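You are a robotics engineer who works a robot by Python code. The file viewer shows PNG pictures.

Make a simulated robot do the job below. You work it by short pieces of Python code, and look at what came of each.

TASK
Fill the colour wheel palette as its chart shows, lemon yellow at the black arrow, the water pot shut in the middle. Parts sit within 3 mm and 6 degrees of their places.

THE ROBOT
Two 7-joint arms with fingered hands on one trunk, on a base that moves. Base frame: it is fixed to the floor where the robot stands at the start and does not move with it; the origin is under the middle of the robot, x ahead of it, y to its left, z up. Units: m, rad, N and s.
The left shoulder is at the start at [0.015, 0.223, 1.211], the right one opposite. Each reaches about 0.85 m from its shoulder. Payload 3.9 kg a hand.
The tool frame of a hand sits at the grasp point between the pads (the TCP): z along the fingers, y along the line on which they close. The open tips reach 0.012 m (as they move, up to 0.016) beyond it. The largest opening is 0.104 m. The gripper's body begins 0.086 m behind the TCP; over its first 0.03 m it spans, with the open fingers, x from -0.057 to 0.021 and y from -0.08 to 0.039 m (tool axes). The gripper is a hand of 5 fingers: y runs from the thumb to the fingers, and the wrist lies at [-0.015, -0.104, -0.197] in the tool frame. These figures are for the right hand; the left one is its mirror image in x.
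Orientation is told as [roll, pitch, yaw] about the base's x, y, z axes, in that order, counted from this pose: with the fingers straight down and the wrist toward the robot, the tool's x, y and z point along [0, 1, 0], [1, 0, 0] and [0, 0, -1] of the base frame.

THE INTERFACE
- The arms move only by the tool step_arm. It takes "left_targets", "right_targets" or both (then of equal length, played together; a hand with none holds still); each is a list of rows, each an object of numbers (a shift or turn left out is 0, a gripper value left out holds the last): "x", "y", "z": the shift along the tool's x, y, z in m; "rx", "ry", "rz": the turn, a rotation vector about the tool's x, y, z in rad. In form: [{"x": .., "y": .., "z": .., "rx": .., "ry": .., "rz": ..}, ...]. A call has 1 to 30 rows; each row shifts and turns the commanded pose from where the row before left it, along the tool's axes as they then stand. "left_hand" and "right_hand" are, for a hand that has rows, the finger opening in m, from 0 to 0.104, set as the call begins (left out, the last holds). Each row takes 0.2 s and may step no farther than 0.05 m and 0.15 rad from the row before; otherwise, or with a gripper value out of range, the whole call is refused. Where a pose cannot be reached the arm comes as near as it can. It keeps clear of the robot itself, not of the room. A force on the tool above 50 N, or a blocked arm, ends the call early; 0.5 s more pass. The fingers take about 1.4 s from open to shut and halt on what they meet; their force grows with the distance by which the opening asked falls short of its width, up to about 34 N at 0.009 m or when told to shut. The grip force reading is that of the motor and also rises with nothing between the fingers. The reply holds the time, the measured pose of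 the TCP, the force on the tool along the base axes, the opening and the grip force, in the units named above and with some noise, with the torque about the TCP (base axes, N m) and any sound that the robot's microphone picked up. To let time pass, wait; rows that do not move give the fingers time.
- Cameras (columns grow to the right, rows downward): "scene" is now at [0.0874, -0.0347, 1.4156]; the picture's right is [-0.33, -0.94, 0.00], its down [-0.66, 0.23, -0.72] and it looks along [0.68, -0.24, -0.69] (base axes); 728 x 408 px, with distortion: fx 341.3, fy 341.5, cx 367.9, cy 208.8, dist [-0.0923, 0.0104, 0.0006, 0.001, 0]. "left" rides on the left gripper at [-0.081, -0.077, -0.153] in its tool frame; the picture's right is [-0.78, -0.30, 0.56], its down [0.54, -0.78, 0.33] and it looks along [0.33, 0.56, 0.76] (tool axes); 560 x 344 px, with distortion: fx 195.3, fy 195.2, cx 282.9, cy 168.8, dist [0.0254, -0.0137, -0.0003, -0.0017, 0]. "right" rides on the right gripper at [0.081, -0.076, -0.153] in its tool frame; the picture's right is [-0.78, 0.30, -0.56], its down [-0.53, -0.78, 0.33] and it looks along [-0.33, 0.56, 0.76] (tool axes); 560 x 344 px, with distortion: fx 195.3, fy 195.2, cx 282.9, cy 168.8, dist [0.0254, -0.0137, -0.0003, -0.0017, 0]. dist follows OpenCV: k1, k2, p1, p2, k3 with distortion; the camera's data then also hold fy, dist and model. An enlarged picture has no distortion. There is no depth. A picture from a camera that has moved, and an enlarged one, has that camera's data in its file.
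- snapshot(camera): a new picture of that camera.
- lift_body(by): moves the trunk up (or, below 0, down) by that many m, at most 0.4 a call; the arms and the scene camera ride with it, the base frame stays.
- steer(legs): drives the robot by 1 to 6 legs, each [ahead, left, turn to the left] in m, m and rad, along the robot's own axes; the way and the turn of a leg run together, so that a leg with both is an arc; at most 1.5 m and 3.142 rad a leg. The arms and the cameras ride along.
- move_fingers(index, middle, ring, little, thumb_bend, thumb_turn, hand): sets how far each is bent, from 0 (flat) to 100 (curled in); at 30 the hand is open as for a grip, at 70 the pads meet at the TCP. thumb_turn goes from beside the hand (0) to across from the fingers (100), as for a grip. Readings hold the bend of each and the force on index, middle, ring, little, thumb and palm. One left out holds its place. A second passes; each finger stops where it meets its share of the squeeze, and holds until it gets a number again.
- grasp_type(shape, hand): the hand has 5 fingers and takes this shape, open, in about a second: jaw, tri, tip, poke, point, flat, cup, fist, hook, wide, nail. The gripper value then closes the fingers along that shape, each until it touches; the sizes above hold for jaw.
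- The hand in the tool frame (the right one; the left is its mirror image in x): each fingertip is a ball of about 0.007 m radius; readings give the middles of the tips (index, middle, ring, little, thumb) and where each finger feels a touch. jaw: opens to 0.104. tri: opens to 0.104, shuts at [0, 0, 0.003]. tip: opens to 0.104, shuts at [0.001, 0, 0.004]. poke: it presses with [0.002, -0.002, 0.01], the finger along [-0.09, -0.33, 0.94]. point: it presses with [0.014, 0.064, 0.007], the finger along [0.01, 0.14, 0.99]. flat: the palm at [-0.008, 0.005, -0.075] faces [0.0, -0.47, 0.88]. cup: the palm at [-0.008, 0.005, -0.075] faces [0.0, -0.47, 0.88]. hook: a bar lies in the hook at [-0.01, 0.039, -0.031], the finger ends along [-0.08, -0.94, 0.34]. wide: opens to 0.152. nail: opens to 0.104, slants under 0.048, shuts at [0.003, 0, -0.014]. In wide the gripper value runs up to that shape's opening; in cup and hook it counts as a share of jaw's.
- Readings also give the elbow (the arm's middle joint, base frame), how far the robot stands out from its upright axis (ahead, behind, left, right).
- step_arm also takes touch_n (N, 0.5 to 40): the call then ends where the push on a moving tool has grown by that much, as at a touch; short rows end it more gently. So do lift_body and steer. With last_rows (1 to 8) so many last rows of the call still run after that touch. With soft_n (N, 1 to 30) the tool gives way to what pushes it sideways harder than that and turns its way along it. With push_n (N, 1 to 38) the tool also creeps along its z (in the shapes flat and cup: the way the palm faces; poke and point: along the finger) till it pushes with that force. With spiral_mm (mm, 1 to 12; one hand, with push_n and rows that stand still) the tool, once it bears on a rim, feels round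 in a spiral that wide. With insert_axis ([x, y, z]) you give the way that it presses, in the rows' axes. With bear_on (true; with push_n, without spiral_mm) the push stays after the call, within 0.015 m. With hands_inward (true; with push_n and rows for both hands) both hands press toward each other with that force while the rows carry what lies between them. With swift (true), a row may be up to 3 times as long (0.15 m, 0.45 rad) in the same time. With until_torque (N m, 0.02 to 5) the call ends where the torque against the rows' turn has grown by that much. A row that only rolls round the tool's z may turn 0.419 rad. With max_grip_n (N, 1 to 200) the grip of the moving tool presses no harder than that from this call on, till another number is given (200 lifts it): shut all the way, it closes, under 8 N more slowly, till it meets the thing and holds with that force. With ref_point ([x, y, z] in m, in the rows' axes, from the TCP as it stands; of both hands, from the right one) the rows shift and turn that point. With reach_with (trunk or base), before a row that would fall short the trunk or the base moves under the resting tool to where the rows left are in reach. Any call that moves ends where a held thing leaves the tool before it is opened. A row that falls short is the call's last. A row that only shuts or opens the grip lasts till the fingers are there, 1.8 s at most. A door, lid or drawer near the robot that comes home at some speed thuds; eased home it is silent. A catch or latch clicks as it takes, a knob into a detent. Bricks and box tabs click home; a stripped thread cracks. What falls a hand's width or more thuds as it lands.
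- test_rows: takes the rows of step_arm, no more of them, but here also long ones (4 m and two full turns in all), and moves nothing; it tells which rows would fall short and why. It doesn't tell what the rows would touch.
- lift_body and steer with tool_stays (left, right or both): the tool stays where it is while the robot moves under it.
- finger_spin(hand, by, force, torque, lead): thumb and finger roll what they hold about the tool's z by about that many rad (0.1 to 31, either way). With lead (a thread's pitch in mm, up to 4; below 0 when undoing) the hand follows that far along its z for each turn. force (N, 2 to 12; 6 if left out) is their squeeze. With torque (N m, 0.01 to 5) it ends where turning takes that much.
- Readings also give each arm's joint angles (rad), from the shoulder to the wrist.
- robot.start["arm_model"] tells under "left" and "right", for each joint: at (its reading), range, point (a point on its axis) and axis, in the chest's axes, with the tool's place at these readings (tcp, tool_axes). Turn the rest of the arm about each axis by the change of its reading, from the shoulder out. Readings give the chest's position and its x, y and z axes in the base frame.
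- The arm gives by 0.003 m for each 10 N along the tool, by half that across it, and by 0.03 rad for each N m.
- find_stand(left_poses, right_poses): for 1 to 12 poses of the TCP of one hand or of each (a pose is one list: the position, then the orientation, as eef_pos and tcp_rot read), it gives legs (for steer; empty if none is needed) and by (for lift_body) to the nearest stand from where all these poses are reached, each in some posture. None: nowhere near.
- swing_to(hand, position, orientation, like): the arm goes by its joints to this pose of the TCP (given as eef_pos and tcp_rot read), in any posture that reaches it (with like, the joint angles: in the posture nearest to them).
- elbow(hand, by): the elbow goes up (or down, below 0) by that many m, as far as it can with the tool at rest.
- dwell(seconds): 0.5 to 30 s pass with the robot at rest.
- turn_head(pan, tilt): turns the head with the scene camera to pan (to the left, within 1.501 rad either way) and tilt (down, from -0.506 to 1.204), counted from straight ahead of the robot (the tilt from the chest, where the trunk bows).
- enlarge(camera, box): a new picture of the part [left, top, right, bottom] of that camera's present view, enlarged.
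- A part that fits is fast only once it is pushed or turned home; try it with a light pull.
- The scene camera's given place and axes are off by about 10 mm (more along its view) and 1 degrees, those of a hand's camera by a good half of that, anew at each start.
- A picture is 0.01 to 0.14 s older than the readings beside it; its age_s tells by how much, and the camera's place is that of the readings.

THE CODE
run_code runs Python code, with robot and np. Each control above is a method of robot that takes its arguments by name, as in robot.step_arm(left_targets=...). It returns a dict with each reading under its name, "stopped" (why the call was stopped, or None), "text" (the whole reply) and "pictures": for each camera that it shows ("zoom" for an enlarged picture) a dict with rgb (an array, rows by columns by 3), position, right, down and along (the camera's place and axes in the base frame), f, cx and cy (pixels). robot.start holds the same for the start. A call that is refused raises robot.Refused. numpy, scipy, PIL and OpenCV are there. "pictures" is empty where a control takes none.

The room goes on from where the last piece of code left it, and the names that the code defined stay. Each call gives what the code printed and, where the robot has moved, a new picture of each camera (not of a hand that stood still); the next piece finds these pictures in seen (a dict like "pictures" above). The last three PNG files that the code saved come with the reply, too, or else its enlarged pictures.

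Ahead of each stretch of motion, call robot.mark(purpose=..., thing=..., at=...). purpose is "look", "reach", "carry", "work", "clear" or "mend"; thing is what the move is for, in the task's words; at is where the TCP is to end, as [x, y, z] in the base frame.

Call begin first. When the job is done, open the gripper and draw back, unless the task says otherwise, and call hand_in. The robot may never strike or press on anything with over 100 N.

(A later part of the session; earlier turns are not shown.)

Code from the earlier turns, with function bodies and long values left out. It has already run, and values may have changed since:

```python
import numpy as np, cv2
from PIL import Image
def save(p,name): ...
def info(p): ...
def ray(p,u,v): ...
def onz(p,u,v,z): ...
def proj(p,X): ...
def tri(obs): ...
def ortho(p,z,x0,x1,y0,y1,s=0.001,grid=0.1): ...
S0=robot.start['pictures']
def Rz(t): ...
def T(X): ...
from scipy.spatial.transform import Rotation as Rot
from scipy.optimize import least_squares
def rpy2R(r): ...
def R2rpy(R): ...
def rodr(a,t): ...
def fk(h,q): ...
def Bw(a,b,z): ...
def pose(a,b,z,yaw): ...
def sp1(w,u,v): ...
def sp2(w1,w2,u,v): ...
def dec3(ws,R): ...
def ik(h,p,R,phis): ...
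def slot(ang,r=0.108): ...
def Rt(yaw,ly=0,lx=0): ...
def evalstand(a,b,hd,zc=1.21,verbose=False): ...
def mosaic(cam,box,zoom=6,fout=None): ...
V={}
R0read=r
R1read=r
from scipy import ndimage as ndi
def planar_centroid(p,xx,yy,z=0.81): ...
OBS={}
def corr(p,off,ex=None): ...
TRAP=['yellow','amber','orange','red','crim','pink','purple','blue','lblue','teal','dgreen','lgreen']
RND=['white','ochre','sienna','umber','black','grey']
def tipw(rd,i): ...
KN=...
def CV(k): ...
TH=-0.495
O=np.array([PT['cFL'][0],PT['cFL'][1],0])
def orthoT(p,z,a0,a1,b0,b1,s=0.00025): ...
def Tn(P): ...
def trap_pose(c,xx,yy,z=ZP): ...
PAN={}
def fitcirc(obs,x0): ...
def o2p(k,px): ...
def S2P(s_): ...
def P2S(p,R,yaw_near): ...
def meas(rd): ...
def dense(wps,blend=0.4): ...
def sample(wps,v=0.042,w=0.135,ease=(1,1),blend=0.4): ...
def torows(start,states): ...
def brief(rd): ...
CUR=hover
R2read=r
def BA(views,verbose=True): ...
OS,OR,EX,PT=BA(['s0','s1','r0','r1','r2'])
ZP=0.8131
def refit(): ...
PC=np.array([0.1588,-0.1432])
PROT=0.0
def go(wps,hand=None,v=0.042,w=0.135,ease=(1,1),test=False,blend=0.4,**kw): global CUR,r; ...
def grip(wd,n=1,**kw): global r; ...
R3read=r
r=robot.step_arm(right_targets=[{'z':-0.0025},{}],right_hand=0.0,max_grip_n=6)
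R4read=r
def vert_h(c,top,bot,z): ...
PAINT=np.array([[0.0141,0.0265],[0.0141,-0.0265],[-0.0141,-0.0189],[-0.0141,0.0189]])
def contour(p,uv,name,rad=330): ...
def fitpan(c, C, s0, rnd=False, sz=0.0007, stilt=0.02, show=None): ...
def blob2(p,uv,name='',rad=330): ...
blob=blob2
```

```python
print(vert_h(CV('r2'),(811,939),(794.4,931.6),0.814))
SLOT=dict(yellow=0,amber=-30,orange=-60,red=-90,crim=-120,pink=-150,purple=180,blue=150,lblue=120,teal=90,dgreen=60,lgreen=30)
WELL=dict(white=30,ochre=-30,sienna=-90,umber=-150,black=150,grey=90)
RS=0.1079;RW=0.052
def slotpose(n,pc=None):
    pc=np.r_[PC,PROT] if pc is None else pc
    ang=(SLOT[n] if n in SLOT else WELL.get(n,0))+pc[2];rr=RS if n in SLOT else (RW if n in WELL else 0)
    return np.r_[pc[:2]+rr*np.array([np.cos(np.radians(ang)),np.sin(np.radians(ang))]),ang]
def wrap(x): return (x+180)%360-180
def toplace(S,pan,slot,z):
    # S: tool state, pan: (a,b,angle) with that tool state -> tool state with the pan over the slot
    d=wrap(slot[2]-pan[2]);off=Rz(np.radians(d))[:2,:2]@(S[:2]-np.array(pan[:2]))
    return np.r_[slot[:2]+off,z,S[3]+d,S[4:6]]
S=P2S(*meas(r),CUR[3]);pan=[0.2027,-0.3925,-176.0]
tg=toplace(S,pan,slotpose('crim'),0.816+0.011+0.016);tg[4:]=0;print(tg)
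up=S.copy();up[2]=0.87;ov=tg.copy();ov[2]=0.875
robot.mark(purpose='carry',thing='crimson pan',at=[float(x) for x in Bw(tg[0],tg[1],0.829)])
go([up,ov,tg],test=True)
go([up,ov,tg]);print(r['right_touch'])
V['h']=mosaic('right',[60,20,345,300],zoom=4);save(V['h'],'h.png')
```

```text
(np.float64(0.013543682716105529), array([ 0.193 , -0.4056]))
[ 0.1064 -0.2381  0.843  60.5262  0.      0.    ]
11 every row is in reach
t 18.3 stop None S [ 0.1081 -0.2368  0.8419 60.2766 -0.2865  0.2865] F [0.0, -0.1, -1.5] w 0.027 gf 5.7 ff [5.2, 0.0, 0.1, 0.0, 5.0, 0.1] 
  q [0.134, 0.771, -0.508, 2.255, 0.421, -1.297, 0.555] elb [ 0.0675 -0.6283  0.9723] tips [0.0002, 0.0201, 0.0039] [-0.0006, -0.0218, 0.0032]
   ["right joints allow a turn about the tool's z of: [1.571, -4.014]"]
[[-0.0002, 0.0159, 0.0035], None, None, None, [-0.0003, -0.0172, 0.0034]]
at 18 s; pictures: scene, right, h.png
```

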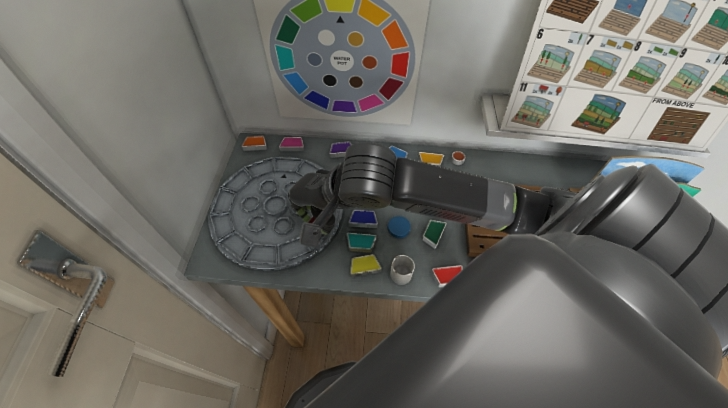

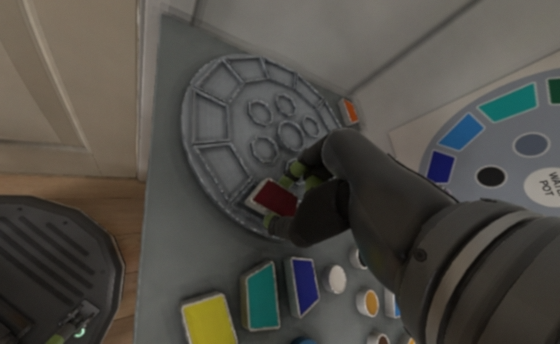

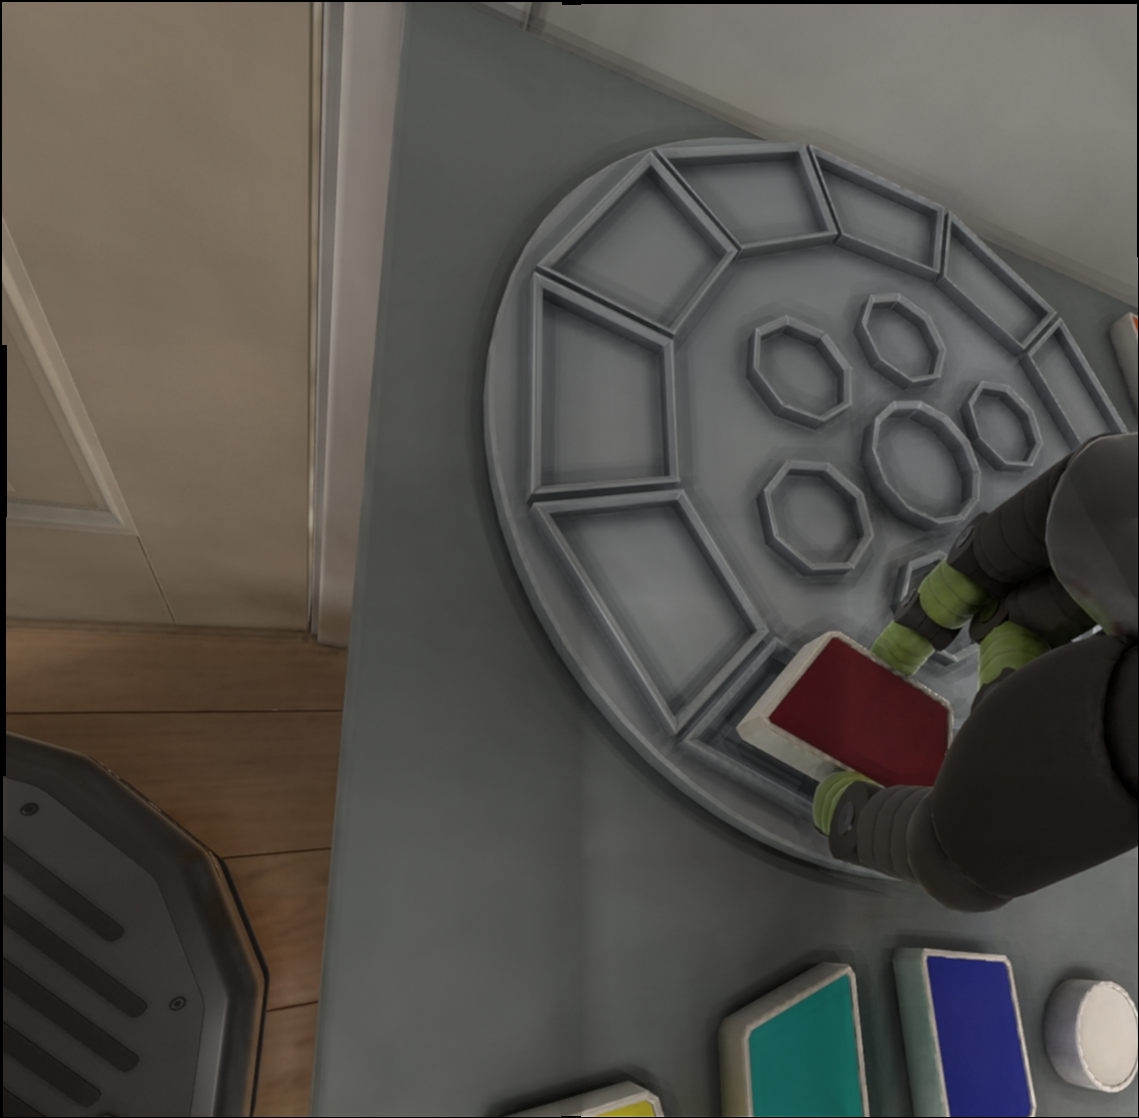

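```python
from scipy.optimize import minimize
ZW=0.8163;TS=0.0004;TN=341
gi=(np.arange(TN)-TN//2)*TS;GA,GB=np.meshgrid(gi,gi,indexing='ij');GR=np.hypot(GA,GB);GT=np.degrees(np.arctan2(GB,GA))
def palview(c,pc,z):
    t=np.radians(pc[2]);A_=pc[0]+np.cos(t)*GA-np.sin(t)*GB;B_=pc[1]+np.sin(t)*GA+np.cos(t)*GB
    P=np.stack([A_.ravel(),B_.ravel(),np.full(A_.size,z)],1)@Rz(TH).T+O;uv=proj(c,P).astype(np.float32);uv[((P-c['position'])@c['along'])<0.01]=-5
    return cv2.remap(c['rgb'],uv[:,0].reshape(A_.shape),uv[:,1].reshape(A_.shape),cv2.INTER_LINEAR)
TN=681;gi=(np.arange(TN)-TN//2)*TS;GA,GB=np.meshgrid(gi,gi,indexing='ij');GR=np.hypot(GA,GB);GT=np.degrees(np.arctan2(GB,GA))
def bp(im):
    g=np.log(im.astype(np.float32).mean(2)+10);return cv2.GaussianBlur(g,(0,0),1.0)-cv2.GaussianBlur(g,(0,0),4.0)
def symm(img):
    acc=np.zeros_like(img);acc6=np.zeros_like(img)
    for m in (img,img[:,::-1].copy()):
        for k in range(12):
            w=cv2.warpAffine(m,cv2.getRotationMatrix2D((TN//2,TN//2),30*k,1),(TN,TN));acc+=w/24
            if k%6==0: acc6+=w/4
    return np.where(GR>0.080,acc,acc6)
# ridge mask
lt=np.radians((GT+15)%30-15);lu=GR*np.cos(lt);lv=np.abs(GR*np.sin(lt));side=(np.tan(np.radians(15))*lu-lv)*np.cos(np.radians(15))
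RIDGE=(lu>0.087)&(lu<0.129)&((lu<0.093)|(lu>0.1225)|(side<0.0045))
WELLM=np.zeros_like(RIDGE)
for a in WELL.values():
    dd=np.hypot(GA-RW*np.cos(np.radians(a)),GB-RW*np.sin(np.radians(a)));WELLM|=(dd>0.0145)&(dd<0.021)
WELLM|=(GR>0.0195)&(GR<0.0255)
refs=[bp(palview(CV(k),np.r_[PC,0],ZW)) for k in ('s1','r1')]
TPL=symm(refs[0]+refs[1])/2
def regpal(c,pc0,z0=ZW,fixz=False,near=None,rad=0.16,excl=(),show=None,sz=0.001):
    im=palview(c,pc0,z0);f=im.astype(float);mean=f.mean(2)
    bad=(mean<25)|((f.max(2)-f.min(2))>0.22*f.max(2)+4)
    dark=ndi.binary_opening(mean<0.55*np.median(mean[RIDGE&~bad]),iterations=7)
    bad=ndi.binary_dilation(ndi.binary_opening(bad,iterations=2)|dark,iterations=12)
    for n in excl:
        sp=slotpose(n,np.zeros(3));bad|=np.hypot(GA-sp[0],GB-sp[1])<(0.036 if n in SLOT else 0.028)
    M=(RIDGE|WELLM)&~bad
    if near is not None: M&=np.hypot(GA+pc0[0]-near[0],GB+pc0[1]-near[1])<rad
    B=bp(im);ga,gb,tp=GA[M],GB[M],TPL[M];tp=(tp-tp.mean())/tp.std();o=T(c['position']);t0=np.radians(pc0[2]);ol=Rz(-t0)[:2,:2]@(o[:2]-pc0[:2])
    def ncc(x):
        t=x[2]*0.01;a=x[0]*1e-3+np.cos(t)*ga-np.sin(t)*gb;b=x[1]*1e-3+np.sin(t)*ga+np.cos(t)*gb
        k=(o[2]-z0)/(o[2]-z0-(0 if fixz else x[3])*1e-3);a=ol[0]+(a-ol[0])*k;b=ol[1]+(b-ol[1])*k
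        v=ndi.map_coordinates(B,[a/TS+TN//2,b/TS+TN//2],order=1);return -((v-v.mean())*tp).mean()/v.std()
    best=min(([i,j,k,0] for i in np.arange(-4,4.1,1) for j in np.arange(-4,4.1,1) for k in (-1,0,1)),key=ncc)
    so=minimize(ncc,best,method='Nelder-Mead',options=dict(initial_simplex=np.array(best)+np.r_[np.zeros((1,4)),np.eye(4)*0.7],xatol=0.02,fatol=1e-5));x=so.x
    pc=np.r_[pc0[:2]+Rz(t0)[:2,:2]@x[:2]*1e-3,pc0[2]+np.degrees(x[2]*0.01)];z=z0+(0 if fixz else x[3])*1e-3
    if show:
        v=np.clip(palview(c,pc,z)*1.5,0,255).astype(np.uint8);v[(TPL>0.03)&M]=(0.5*v[(TPL>0.03)&M]+np.array([127,0,0])).astype(np.uint8);Image.fromarray(v[::-1,::-1]).resize((1000,1000)).save(show)
    return pc,z,round(-so.fun,3),int(M.sum())
for k in ('s0','r0','s1','r1','r2'): print(k,regpal(CV(k),np.r_[PC,0]),regpal(CV(k),np.r_[PC,0],fixz=True)[0])
c=corr(V['h'],OR);print(regpal(c,np.r_[PC,0],show='reg.png'),regpal(c,np.r_[PC,0],fixz=True))
S=P2S(*meas(r),CUR[3]);uv=proj(c,Bw(S[0]-0.006,S[1]+0.004,S[2]-0.002))[0];C=contour(c,uv,'crim')
print(S,fitpan(c,C,[S[0],S[1],S[2]-0.002,-120],sz=0.0005,stilt=0.05,show='fit.png'),slotpose('crim'))
```

```text
s0 (array([ 0.158 , -0.1434, -0.0735]), np.float64(0.8168916710775795), np.float64(0.811), 105594) [ 0.1587 -0.1432 -0.0759]
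r0 (array([ 0.1586, -0.1434, -0.0817]), np.float64(0.8163109149834799), np.float64(0.806), 107082) [ 0.1586 -0.1434 -0.0823]
s1 (array([ 0.1586, -0.1433, -0.0607]), np.float64(0.8164862491640311), np.float64(0.881), 106923) [ 0.1587 -0.1432 -0.0624]
r1 (array([ 0.1586, -0.1431, -0.0115]), np.float64(0.8159744771303051), np.float64(0.915), 107356) [ 0.1586 -0.1433 -0.0111]
r2 (array([ 0.1586, -0.1434,  0.0216]), np.float64(0.8162967051482571), np.float64(0.908), 42127) [ 0.1585 -0.1434  0.0242]
(array([ 0.1586, -0.141 , -0.178 ]), np.float64(0.8169002916204436), np.float64(0.751), 76456) (array([ 0.1591, -0.1406, -0.1922]), 0.8163, np.float64(0.739), 76456)
[ 0.1081 -0.2368  0.8419 60.2766 -0.2865  0.2865] (array([   0.1085,   -0.2348,    0.8401, -119.8225,    0.0208,   -0.0206,    0.0005]), np.float64(6.624408856365013e-05), 236) [   0.1049   -0.2366 -120.    ]
at 18 s; pictures: reg.png, fit.png
```

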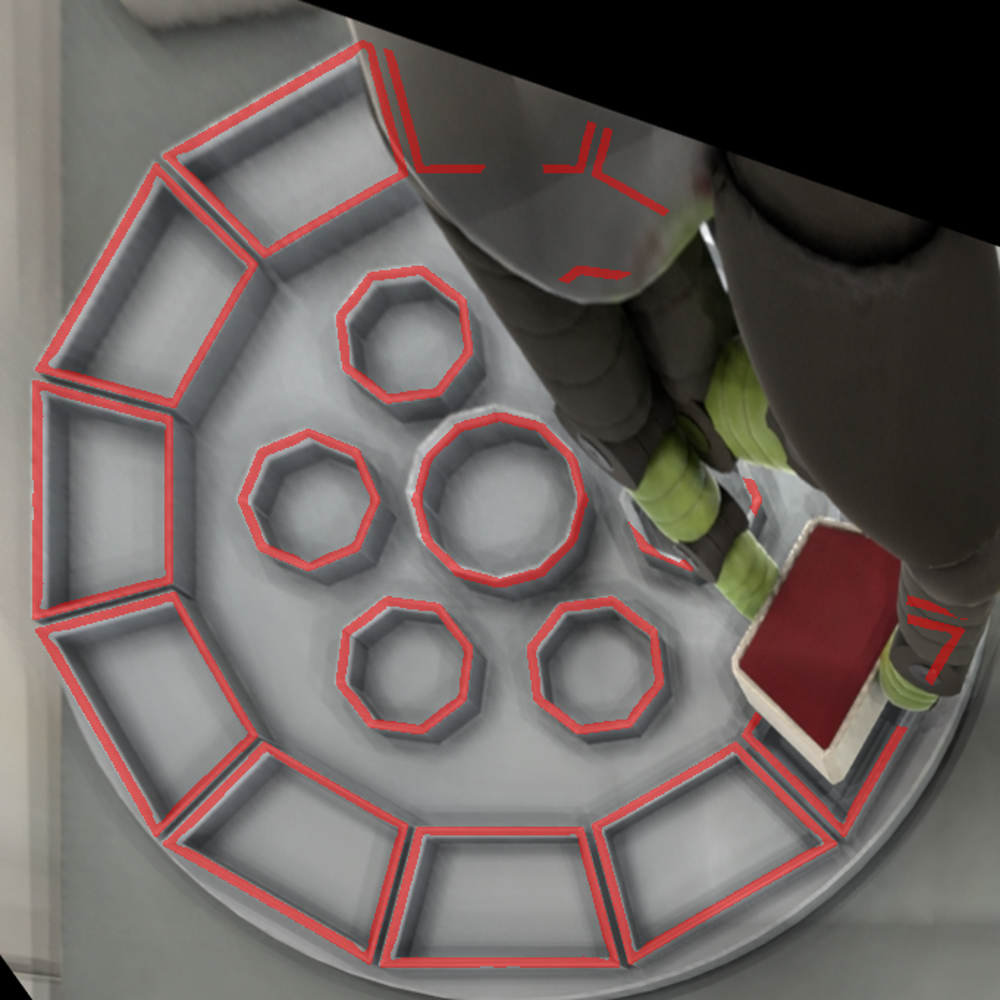

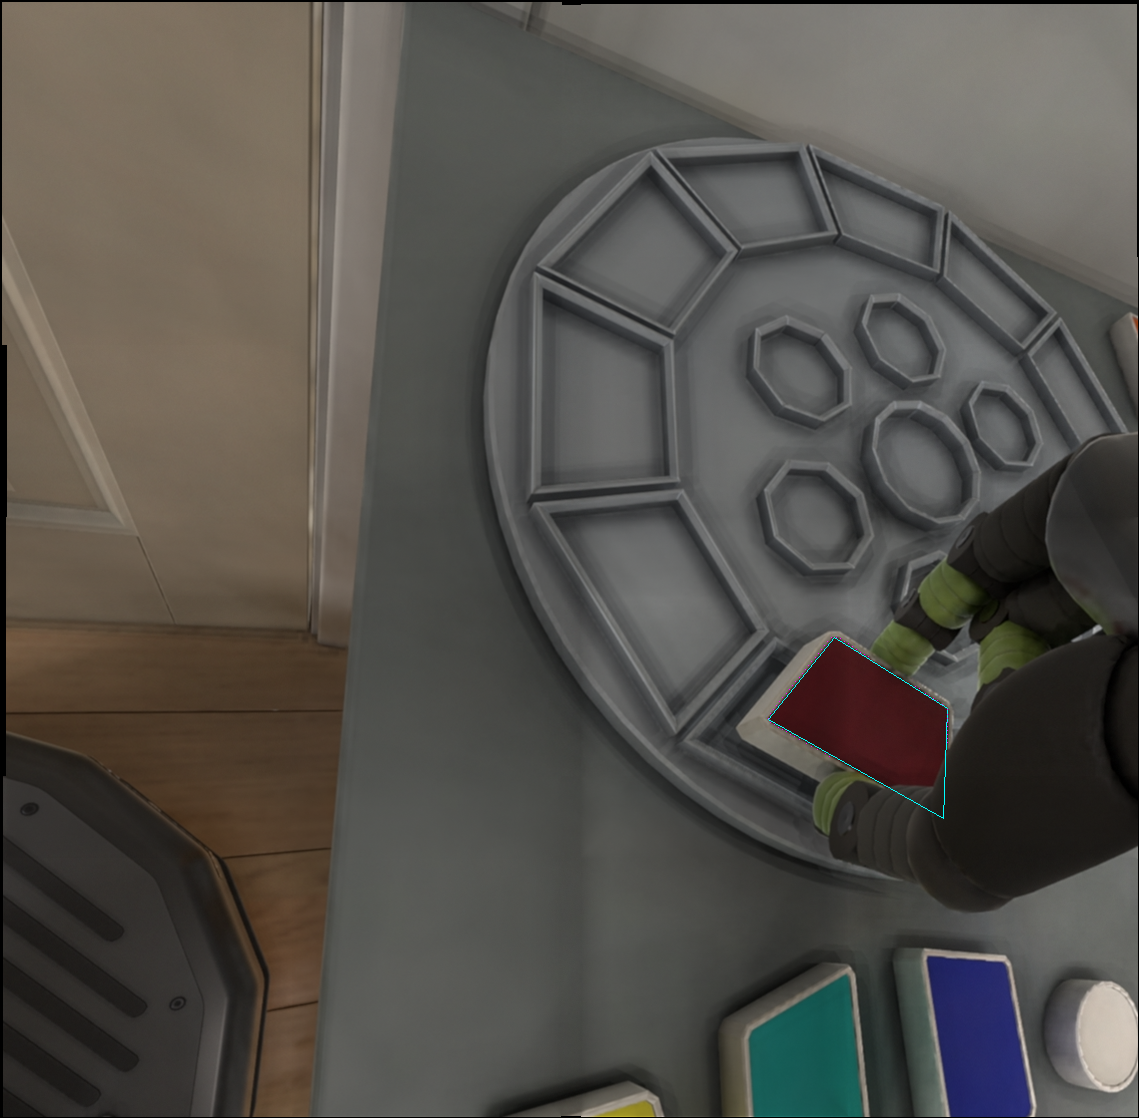

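```python
for k,qs,rd in (('r4h',[(169,355),(268,235),(434,345)],R4read),('h',[(769,719),(835,638),(947,708)],r),('r3h',[(178,446),(274,325),(445,437)],R3read),('r2h',[(427,378)],R2read)):
    p=V[k];print(k,p['f'],p['cx'],p['cy'],[((u-p['cx'])/p['f'],(v-p['cy'])/p['f']) for u,v in qs])
    P,R=meas(rd);print('   cam in tool',R.T@(p['position']-P),R.T@p['along'],R.T@p['right'])
x=robot.snapshot(camera='right')['pictures']['right'];print(x['position'],V['h']['position'],r['pictures']['right']['position'] if r['pictures'] else None,x['age_s'])
```

```text
r4h 1165.1 348.0755058114507 173.5 [(np.float64(-0.15369968741863418), np.float64(0.15578061968929707)), (np.float64(-0.06872844031538125), np.float64(0.05278516865505107)), (np.float64(0.07374860028199239), np.float64(0.14719766543644325))]
   cam in tool [ 0.0823 -0.0758 -0.1517] [-0.3336  0.5561  0.7611] [-0.7764  0.2959 -0.5566]
h 783.9000000000001 889.8433196300103 594.5716341212745 [(np.float64(-0.15415655010844537), np.float64(0.158729896515787)), (np.float64(-0.06996213755582388), np.float64(0.05540039020120609)), (np.float64(0.07291322920013987), np.float64(0.14469749442368343))]
   cam in tool [ 0.0812 -0.0749 -0.1532] [-0.3345  0.5561  0.7608] [-0.7766  0.2947 -0.5568]
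r3h 1162.4 348.14778478279646 261.99145137756426 [(np.float64(-0.146376277342392), np.float64(0.1583005407970025)), (np.float64(-0.06378852785856544), np.float64(0.054205564885096126)), (np.float64(0.08332090090950063), np.float64(0.15055793928289377))]
   cam in tool [ 0.0829 -0.076  -0.1543] [-0.3337  0.556   0.7613] [-0.7764  0.296  -0.5565]
r2h 1163.3 407.79296139562996 321.5220870459219 [(np.float64(0.016510821459958774), np.float64(0.048549740354232))]
   cam in tool [ 0.0804 -0.0748 -0.1521] [-0.3348  0.555   0.7615] [-0.7752  0.297  -0.5574]
[ 0.5823 -0.2349  0.9951] [ 0.5823 -0.2349  0.9951] None 0.053
at 18 s; pictures: none, as the robot has not moved
```

```python
print(r['right_eef_pos'],r['right_tcp_rot'],r['right_joint angles'],r['chest position'])
r=robot.dwell(seconds=0.5)
print(r['right_eef_pos'],r['right_tcp_rot'],r['right_joint angles'],r['chest position'],r['right_ft_force'])
x=robot.snapshot(camera='right')['pictures']['right'];P,R=meas(r);print(x['position'],R.T@(x['position']-P))
for rd in (R1read,R0read):
    P,R=meas(rd);k='r1' if rd is R1read else 'r0';print(R.T@(V[k]['position']-P))
P,R=meas(robot.start);print(R.T@(S0['right']['position']-P))
print(r['right_fingertips'],r['right_touch'])
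```

```text
[0.6886, -0.2653, 0.8419] [-0.005, 0.005, 0.557] [0.134, 0.771, -0.508, 2.255, 0.421, -1.297, 0.555] [0.258, -0.1878, 1.2111]
[0.6886, -0.2656, 0.8417] [-0.005, 0.005, 0.557] [0.133, 0.771, -0.508, 2.255, 0.419, -1.295, 0.557] [0.2579, -0.1891, 1.2109] [-0.3, 0.6, -1.2]
[ 0.5822 -0.2352  0.9948] [ 0.0813 -0.075  -0.1531]
[ 0.0805 -0.0773 -0.1534]
[ 0.0811 -0.0755 -0.154 ]
[ 0.0804 -0.0757 -0.1537]
[[0.0002, 0.0201, 0.0039], [-0.0094, -0.0025, -0.059], [-0.0261, -0.0049, -0.065], [-0.0373, -0.006, -0.0708], [-0.0006, -0.0218, 0.0032]] [[-0.0002, 0.0148, 0.0039], None, None, None, [0.0, -0.0168, 0.0033]]
at 19 s; pictures: scene
```

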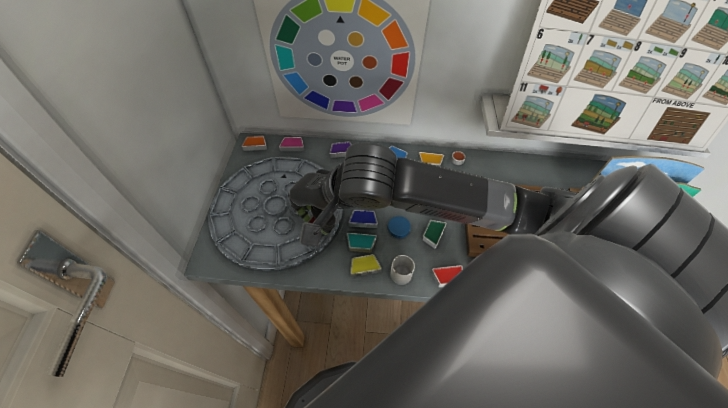

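```python
CTt=np.array([0.0812,-0.0757,-0.1532])
def fuse(v,rd):
    P,R=meas(rd);v=dict(v);v['position']=(v['position']+P+R@CTt)/2;v['R']=R;v['tcp']=v['position']-R@CTt;return v
R5read=r
V['h0']=V['h']
for k,rd in dict(r0=R0read,r1=R1read,r2=R2read,r2h=R2read,r3h=R3read,r4h=R4read,h0=R5read).items():
    if 'tcp' not in V[k]: V[k]=fuse(V[k],rd)
def addpal(k,angs,c=None,**kw):
    c=c or corr(V[k],OS if V[k]['cam']=='scene' else OR);pc,z,q,_=regpal(c,np.r_[PC,0],**kw)
    for a in angs:
        t=np.radians(a+pc[2]);OBS[k,'P%d'%a]=(proj(c,Bw(pc[0]+0.1*np.cos(t),pc[1]+0.1*np.sin(t),z))[0],0.0002*c['f']/np.linalg.norm(Bw(*pc[:2],z)-c['position'])+0.3)
for k in ('s0','s1','r0','r1'): addpal(k,[0,90,180,270,315,225])
addpal('r2',[0,315,270,225]);addpal('h0',[90,180,225])
for k,ns in dict(r3h=['ochre'],r4h=['ochre'],h0=['blue']).items():
    for n in ns:
        if n=='blue': continue
        c=corr(V[k],OR);xx,yy=blob(c,proj(c,PT[n])[0],n);OBS[k,n]=(planar_centroid(c,xx,yy,0.814)[0],1.2)
def addpan(k,n,sg,name=None,z=0.814):
    c=corr(V[k],OR);uv=proj(c,Bw(PAN[n][0]+0.003,PAN[n][1]+0.008,ZP))[0];x,_,_=fitpan(c,contour(c,uv,n),[*PAN[n][:2],z,PAN[n][2]],sz=0.002,stilt=0.003)
    t=np.radians(x[3]);OBS[k,name or n]=(proj(c,Bw(x[0]+0.0009*np.cos(t),x[1]+0.0009*np.sin(t),x[2]))[0],sg);return proj(c,Bw(*x[:3]))[0]
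addpan('r3h','crim',1.2);UV4=addpan('r4h','crim',3.0);addpan('h0','blue',1.5) if False else None
def BA(views,verbose=True):
    names=sorted({n for k,n in OBS if k in views and sum((kk,n) in OBS for kk in views)>=2})
    X0=np.array([PT[n] if n in PT else tri([(V[k],*OBS[k,n][0]) for k in views if (k,n) in OBS])[0] for n in names])
    nv=len(views)
    def unpack(x): return x[:6],x[6:12],x[12:12+6*nv].reshape(nv,6),x[12+6*nv:].reshape(-1,3)
    idx={k:[i for i,n in enumerate(names) if (k,n) in OBS] for k in views}
    uv={k:np.array([OBS[k,names[i]][0] for i in idx[k]]) for k in views};sg={k:np.array([OBS[k,names[i]][1] for i in idx[k]]) for k in views}
    it=[i for i,n in enumerate(names) if n in TRAP];ir=[i for i,n in enumerate(names) if n in RND];ip=[i for i,n in enumerate(names) if n[0]=='P']
    def res(x,parts=False):
        os_,or_,ex,X=unpack(x);out=[];pr={}
        for j,k in enumerate(views):
            c=corr(V[k],os_ if V[k]['cam']=='scene' else or_,ex[j]);e=(proj(c,X[idx[k]])-uv[k]);pr[k]=e;out.append((e/sg[k][:,None]).ravel())
        for k,kk,Xk,q,sk in KN:
            c=corr(V[k],os_,ex[views.index(kk)]);e=proj(c,Xk)[0]-q;pr[k,tuple(q)]=e;out.append(e/(sk*1.5))
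        v=V['r2h'];e=proj(corr(v,or_),v['tcp']+v['R']@np.array([0.0003,0.0293,0.0043]))[0]-(427,378);pr['tip']=e;out.append(e/2.5)
        zt=X[it,2].mean();v=V['r3h'];e=(v['tcp']+v['R']@np.array([0.0035,0.0308,0.011])+ex[views.index('r3h')][3:])[2]-(zt-0.0138);pr['table']=np.array([e*1e3]);out.append([e/0.0006])
        v=V['r4h'];e4=ex[views.index('r4h')];Q=onz(corr(v,or_,e4),*UV4,zt);e=(v['R'].T@(Q-v['tcp']-e4[3:]));pr['inhand']=e*1e3;out.append([e[1]/0.0004])
        out+= [os_/np.array([.012,.012,.012,.007,.007,.012]),or_/np.array([.008,.008,.008,.005,.005,.007]),(ex/np.array([.0008,.0008,.0008,.0006,.0006,.0006])).ravel()]+[(X[i,2]-X[i,2].mean())/0.0002 for i in (it,ir,ip)]
        return pr if parts else np.concatenate(out)
    sol=least_squares(res,np.r_[OS,OR,np.zeros(6*nv),X0.ravel()],x_scale=0.001,loss='soft_l1',f_scale=2)
    os_,or_,ex,X=unpack(sol.x);cov=np.linalg.inv(sol.jac.T@sol.jac);sd=np.sqrt(np.diag(cov))
    if verbose:
        print('cost',sol.cost,'\nscene',os_,sd[:6],'\nright',or_,sd[6:12]);print(ex)
        print({k:float(np.round(np.sqrt((e**2).mean()),2)) if e.ndim>1 else e.round(1) for k,e in res(sol.x,True).items()})
        for n,x,s_ in zip(names,X,unpack(sd)[3]):
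            if n in ('crim','arrow','orange','red','cFL','chBR') or n[0]=='P': print(n,T(x),s_)
    return os_,or_,dict(zip(views,ex)),dict(zip(names,X))
VIEWS=['s0','s1','r0','r1','r2','r3h','r4h','h0']
OS,OR,EX,PT=BA(VIEWS)
```

```text
cost 18.27804379420219 
scene [-0.0037  0.018   0.0106 -0.0005  0.0052  0.0083] [0.0012 0.0016 0.0017 0.0013 0.001  0.0013] 
right [-0.0079  0.0088  0.0006  0.0005  0.0018 -0.0118] [0.0014 0.0013 0.0017 0.0005 0.0004 0.0008]
[[-0.0002  0.      0.0002  0.      0.0001 -0.    ]
 [ 0.0001  0.     -0.0003 -0.     -0.0001 -0.    ]
 [-0.0004 -0.0004  0.0005  0.0003 -0.0002  0.0005]
 [ 0.     -0.0002 -0.0006  0.0005  0.0001 -0.    ]
 [ 0.0004  0.0001 -0.0001  0.0001  0.0003 -0.    ]
 [ 0.      0.0001 -0.     -0.0001 -0.0001 -0.0002]
 [ 0.0001  0.0002 -0.0001 -0.0004  0.0002 -0.0002]
 [-0.0001  0.0001  0.0002 -0.0003 -0.0003 -0.0001]]
{'s0': 0.25, 's1': 0.31, 'r0': 0.42, 'r1': 0.31, 'r2': 0.31, 'r3h': 0.48, 'r4h': 1.34, 'h0': 0.31, ('s1h', (806, 296)): array([-1.8,  1.5]), ('s1h', (561, 157)): array([-0.6, -0.1]), ('s0h', (113, 262)): array([1.3, 6.7]), 'tip': array([ 0.4, -1.1]), 'table': array([-0.]), 'inhand': array([1.6, 0. , 0.2])}
P0 [ 0.2571 -0.1424  0.8182] [0.0007 0.0007 0.0007]
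P180 [ 0.0572 -0.1424  0.8181] [0.0007 0.0006 0.0007]
P225 [ 0.0865 -0.2132  0.8181] [0.0005 0.0006 0.0006]
P270 [ 0.1572 -0.2424  0.8181] [0.0005 0.0006 0.0007]
P315 [ 0.2279 -0.2131  0.8182] [0.0006 0.0006 0.0007]
P90 [ 0.1572 -0.0424  0.8182] [0.0008 0.0008 0.0007]
arrow [ 0.2355 -0.1423  0.8125] [0.0007 0.0007 0.0007]
cFL [-0.0019  0.0008  0.7997] [0.001  0.0009 0.001 ]
chBR [ 0.3807 -0.4089  0.8507] [0.0015 0.0012 0.0016]
crim [ 0.2004 -0.3926  0.8148] [0.0005 0.0005 0.0006]
orange [ 0.3311 -0.0502  0.8149] [0.0009 0.0008 0.0006]
red [ 0.0389 -0.4869  0.8148] [0.0006 0.0006 0.0006]
at 19 s; pictures: none, as the robot has not moved
```

```python
ZP=0.8148;ZW=0.8182;ZF=0.8125;ZT=0.8008
old=dict(PAN);refit();PAN['white']=old['white']+(PAN['black']-old['black'])
PC=np.array([0.1572,-0.1424]);PROT=-0.05
POT=np.array([0.04,-0.4017])+np.array([-0.0022,0.0002]);LID=np.array([0.1385,-0.3948])+np.array([-0.0021,0.0001])
print({n:PAN[n].round(4) for n in PAN})
def inhand(c,n,S,ang,ztool=0.0,show='fit.png',sz=0.0006):
    R=Rz(-TH)@c['R'];t=T(c['tcp']);uv=proj(c,Bw(*(t+R@np.array([0.008 if n in TRAP else 0.004,0.002,0])+np.array([0,0,-ztool]))))[0]
    C=contour(c,uv,n);x,rms,N=fitpan(c,C,[t[0],t[1],t[2]-ztool,ang],rnd=n in RND,sz=sz,stilt=0.04,show=show)
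    print('pan',x[:4],'tilt',x[4:6].round(3),'edge',round(x[6]*1e3,2),'rms',round(rms*1e3,2),N,'in tool mm',(R.T@(x[:3]-t)*1e3).round(1))
    return x
c=corr(V['h0'],OR);pc,z,q,N=regpal(c,np.r_[PC,0],z0=ZW);print(pc,z,q,N,T(c['tcp']))
x=inhand(c,'crim',S,-120,0.0);sp=slotpose('crim',pc);print(sp,sp[:2]-x[:2],wrap(sp[2]-x[3]))
```

```text
{'yellow': array([   0.0471,   -0.3331, -164.3238]), 'amber': array([ 0.3158, -0.4609, -2.6227]), 'orange': array([   0.3319,   -0.0501, -171.6215]), 'red': array([ 0.038 , -0.4871, 11.2199]), 'crim': array([   0.2013,   -0.3926, -175.5383]), 'pink': array([   0.3365,   -0.1389, -175.4621]), 'purple': array([   0.3295,   -0.2561, -167.0537]), 'blue': array([   0.1473,   -0.3225, -178.3057]), 'lblue': array([  0.3237,  -0.3822, 153.8557]), 'teal': array([ 0.093 , -0.3225, -0.2407]), 'dgreen': array([   0.1277,   -0.4622, -111.9844]), 'lgreen': array([  0.1984,  -0.4719, 173.1843]), 'white': array([ 0.1985, -0.3307,  0.    ]), 'ochre': array([ 0.2538, -0.3708,  0.    ]), 'sienna': array([ 0.3299, -0.5239,  0.    ]), 'umber': array([ 0.257 , -0.4219,  0.    ]), 'black': array([ 0.2594, -0.3154,  0.    ]), 'grey': array([ 0.2543, -0.4814,  0.    ])}
[ 0.1573 -0.1421 -0.1209] 0.8182702789390489 0.767 73783 [ 0.1083 -0.2366  0.8418]
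pan [   0.1068   -0.2361    0.8421 -119.7302] tilt [ 0.017 -0.019] edge 0.41 rms 0.07 241 in tool mm [ 1.5 -0.4 -0.2]
[   0.1032   -0.2354 -120.1209] [-0.0036  0.0007] -0.39072259098446693
at 19 s; pictures: fit.png
```

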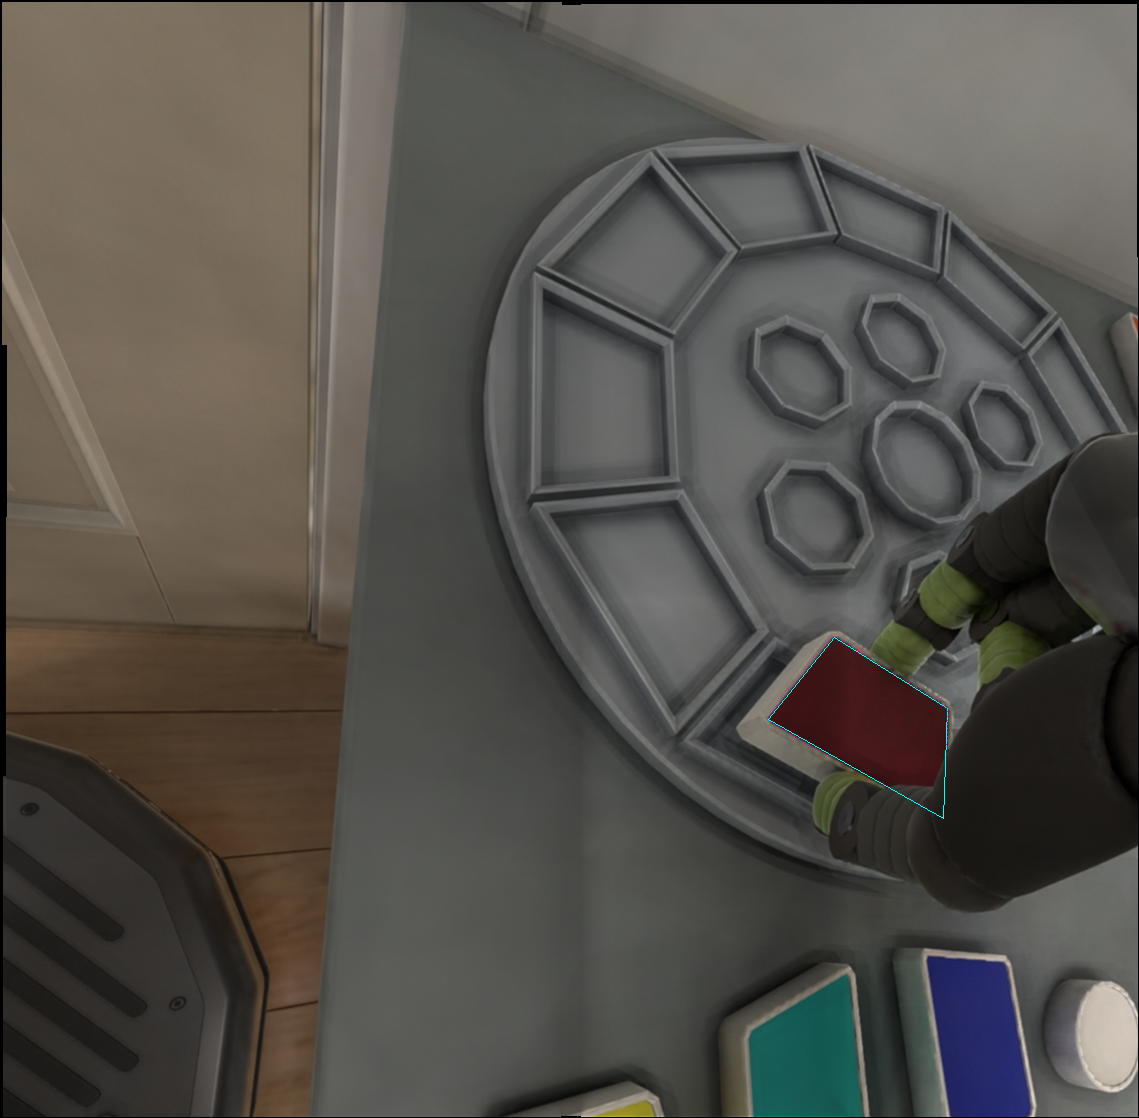

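```python
def go(wps,hand=None,v=0.042,w=0.135,ease=(1,1),test=False,blend=0.4,start=None,quiet=False,**kw):
    global r,CUR
    m=meas(r) if start is None else start
    s0=P2S(*m,CUR[3]);st=sample([s0]+list(wps),v,w,ease,blend);rows=torows(m,st)
    if test:
        print(len(rows),robot.test_rows(right_targets=rows[:30])['text'].split('\n')[0]);return st
    assert len(rows)<=30,len(rows)
    if hand is not None: kw['right_hand']=hand
    r=robot.step_arm(right_targets=rows,**kw);CUR=np.array(wps[-1],float);brief(r);return st
m=(c['tcp'],c['R']);S=P2S(*m,CUR[3])
tg=toplace(S,[x[0],x[1],x[3]],sp,0.8262);print(tg)
a1=tg.copy();a1[2]=0.8365
go([a1,tg],start=m,v=0.004,touch_n=2);print(r['right_touch'])
V['h']=fuse(mosaic('right',[200,130,335,265],zoom=6),r);save(V['h'],'h.png')
c2=corr(V['h'],OR);x2=inhand(c2,'crim',S,-120,0.0,show=None)
```

```text
[ 0.1047 -0.2359  0.8262 59.8859 -0.2865  0.2865]
t 20.8 stop stopped in row 7 (right hand): the force on the tool changed by as much as was asked; the commanded pose now lies on the row's line, as far along as the tool got S [ 0.1038 -0.2376  0.829  59.7027 -0.2292  0.1146] F [1.4, -1.1, 1.7] w 0.0269 gf 6.0 ff [5.4, 0.0, 0.1, 0.1, 5.3, 0.0] 
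  q [0.108, 0.754, -0.524, 2.236, 0.374, -1.269, 0.565] elb [ 0.0582 -0.627   0.9695] tips [0.0002, 0.0201, 0.0039] [-0.0006, -0.0218, 0.0032]
   ["right joints allow a turn about the tool's z of: [1.571, -4.014]", "stopped in row 7 (right hand): the force on the tool changed by as much as was asked; the commanded pose now lies on the row's line, as far along as the tool got"]
[[-0.0004, 0.0148, 0.0039], None, None, None, [0.0003, -0.0168, 0.0027]]
pan [   0.1025   -0.2373    0.8287 -120.3057] tilt [-0.061  0.002] edge 0.31 rms 0.04 345 in tool mm [ 0.9 -0.6 -0.2]
at 21 s; pictures: scene, right, h.png
```

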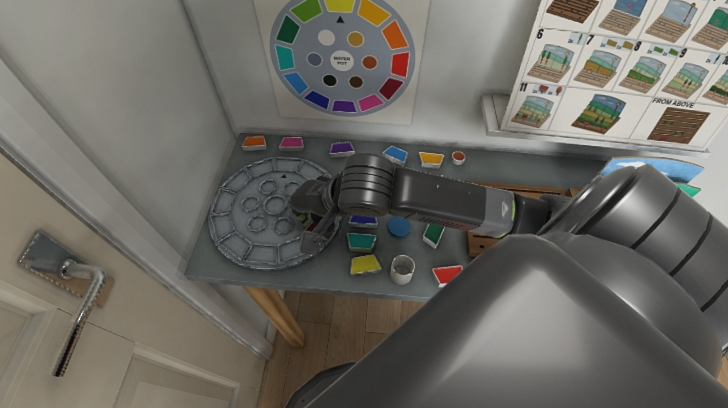

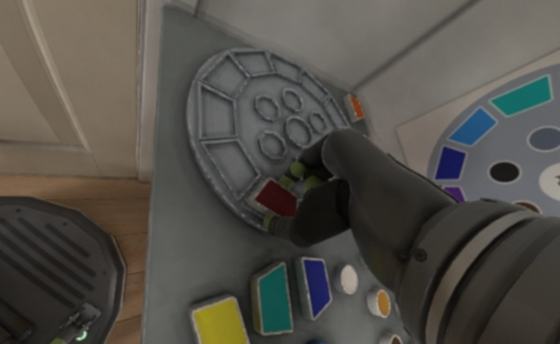

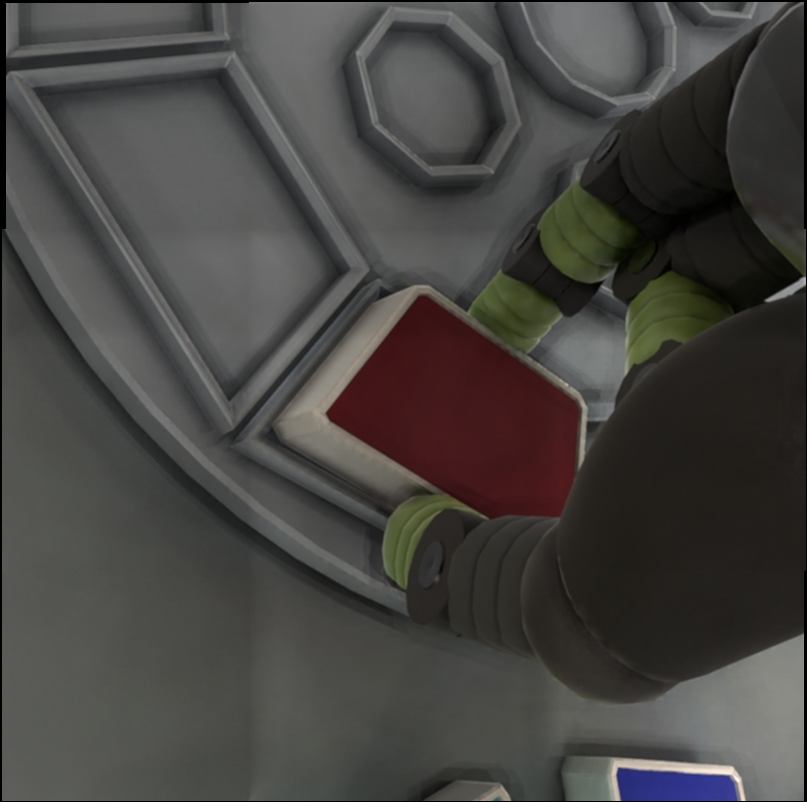

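```python
V['h2']=fuse(mosaic('right',[180,40,345,250],zoom=4),r);c2=corr(V['h2'],OR)
pc,z,q,N=regpal(c2,np.r_[PC,0],z0=ZW,excl=['crim']);sp=slotpose('crim',pc);print(pc,z,q,sp,sp[:2]-x2[:2])
robot.mark(purpose='clear',thing='crimson pan',at=[float(v) for v in Bw(0.104,-0.236,0.86)])
grip(0.042)
V['h']=fuse(mosaic('right',[200,130,335,265],zoom=6),r);save(V['h'],'h.png')
def seated(c,n,pc=None,show=None):
    sp=slotpose(n,pc);best=None
    for du,dv in ((0,0),(0,0.012),(0,-0.012),(0.006,0),(-0.006,0)):
        if n in RND: du,dv=du/1.5,dv/2
        try:
            q=sp[:2]+Rz(np.radians(sp[2]))[:2,:2]@np.array([du,dv]);uv=proj(c,Bw(*q,ZF+0.014))[0]
            col=np.median(c['rgb'][int(uv[1])-3:int(uv[1])+4,int(uv[0])-3:int(uv[0])+4].reshape(-1,3),0)
            if n in TRAP and col.max()-col.min()<0.3*col.max(): continue
            C=contour(c,uv,n);x,rms,N=fitpan(c,C,[*sp[:2],ZF+0.014,sp[2]],rnd=n in RND,sz=0.0005,stilt=0.05,show=show)
            if best is None or N>best[2]: best=(x,rms,N)
        except Exception as e: pass
    if best is None: print(n,'not seen');return
    x,rms,N=best;d=Rz(-np.radians(sp[2]))[:2,:2]@(x[:2]-sp[:2])
    print(n,'radial/tang mm',(d*1e3).round(1),'deg',round(wrap(x[3]-sp[2]),1),'z',round(x[2],4),'tilt',x[4:6].round(3),'edge',round(x[6]*1e3,2),'rms',round(rms*1e3,2),N)
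V['h2']=fuse(mosaic('right',[180,40,345,250],zoom=4),r);c2=corr(V['h2'],OR);pc,z,q,N=regpal(c2,np.r_[PC,0],z0=ZW,excl=['crim']);print(pc,z,q)
seated(corr(V['h'],OR),'crim',pc)
```

```text
[ 0.1562 -0.1437 -0.0392] 0.818460359622269 0.796 [   0.1022   -0.2371 -120.0392] [-0.0003  0.0002]
t 22.4 stop None S [ 0.1035 -0.2375  0.8286 59.76   -0.2292  0.1146] F [0.1, -0.3, -0.3] w 0.0418 gf 0.0 ff [0.0, 0.0, 0.1, 0.1, 0.1, 0.0] 
  q [0.106, 0.754, -0.524, 2.236, 0.374, -1.269, 0.565] elb [ 0.0582 -0.627   0.9695] tips [-0.0001, 0.0282, 0.0042] [0.0003, -0.0287, 0.0027]
   ["right joints allow a turn about the tool's z of: [1.571, -4.014]"]
[ 0.1561 -0.1438 -0.0467] 0.8184965919257684 0.8
crim radial/tang mm [-0.1  0.1] deg 0.1 z 0.8267 tilt [ 0.004 -0.009] edge 0.36 rms 0.05 491
at 22 s; pictures: scene, right, h.png
```

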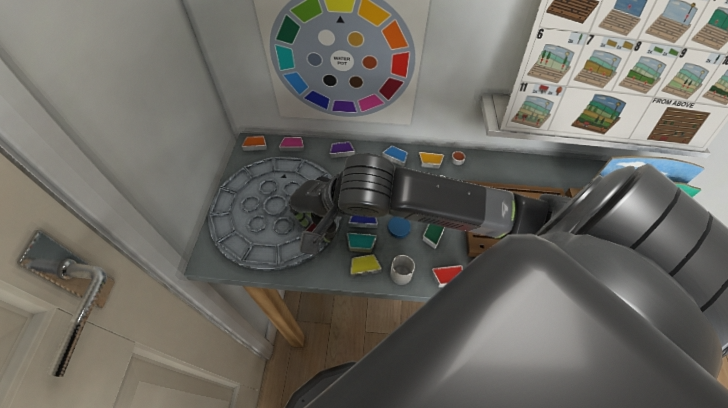

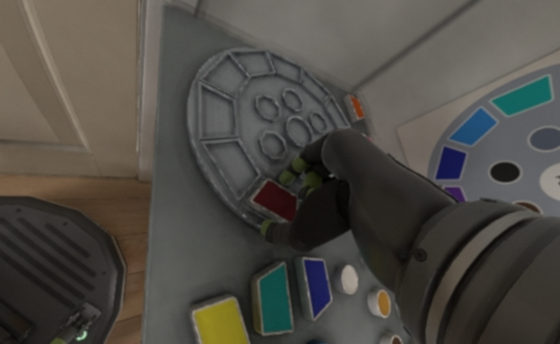

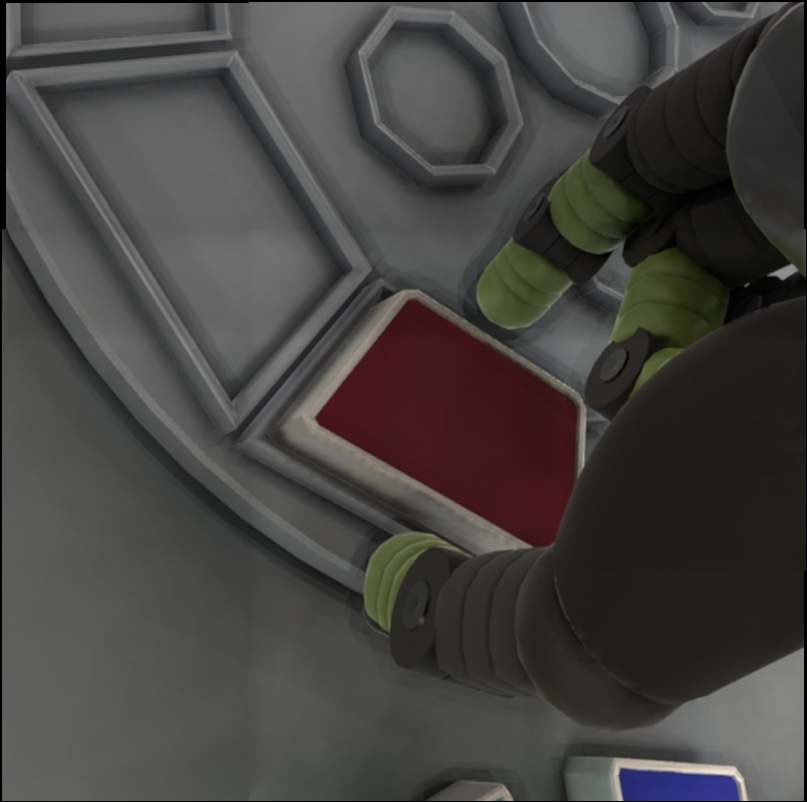

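```python
V['sx']=mosaic('scene',[200,120,420,275],zoom=6);save(V['sx'],'sx.png')
cs=corr(V['sx'],OS);print(regpal(cs,np.r_[PC,0],z0=ZW,fixz=True,excl=['crim']))
for n in ('orange','pink'):
    uv=proj(cs,Bw(*PAN[n][:2],ZP))[0];print(n,fitpan(cs,contour(cs,uv,n),[*PAN[n][:2],ZP,PAN[n][2]],sz=1e-4,stilt=0.002)[0][:4],PAN[n])
c=corr(V['r2h'],OR);o=c['R'].T@(c['position']-c['tcp'])
for q,x0 in [((392,370),0.003),((437,295),0.006),((470,262),0.006),((505,238),0.009),((533,208),0.014),((550,173),0.008),((680,105),0.012),((735,80),0.012),((800,80),0.014),((880,125),0.016),((326,698),0.009),((305,755),0.004),((460,800),0.004),((560,820),0.004)]:
    d=c['R'].T@ray(c,*q);print(q,o+d*(x0-o[0])/d[0])
print(T(cs['position']))
```

```text
(array([ 0.1571, -0.1423,  0.0329]), 0.8182, np.float64(0.823), 90142)
orange [   0.3319   -0.0501    0.8148 -171.8822] [   0.3319   -0.0501 -171.6215]
pink [   0.3364   -0.1389    0.8148 -175.2102] [   0.3365   -0.1389 -175.4621]
(392, 370) [0.003  0.0328 0.0144]
(437, 295) [0.006  0.0435 0.0005]
(470, 262) [ 0.006   0.0477 -0.008 ]
(505, 238) [ 0.009   0.0435 -0.0236]
(533, 208) [ 0.014   0.0385 -0.0385]
(550, 173) [ 0.008   0.0563 -0.0299]
(680, 105) [ 0.012   0.045  -0.0668]
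(735, 80) [ 0.012   0.0427 -0.0774]
(800, 80) [ 0.014   0.0308 -0.0913]
(880, 125) [ 0.016   0.0119 -0.1054]
(326, 698) [ 0.009  -0.0387 -0.0162]
(305, 755) [ 0.004  -0.0442 -0.006 ]
(460, 800) [ 0.004  -0.0512 -0.0465]
(560, 820) [ 0.004  -0.0534 -0.0645]
[-0.2109 -0.3496  1.3876]
at 22 s; pictures: sx.png
```

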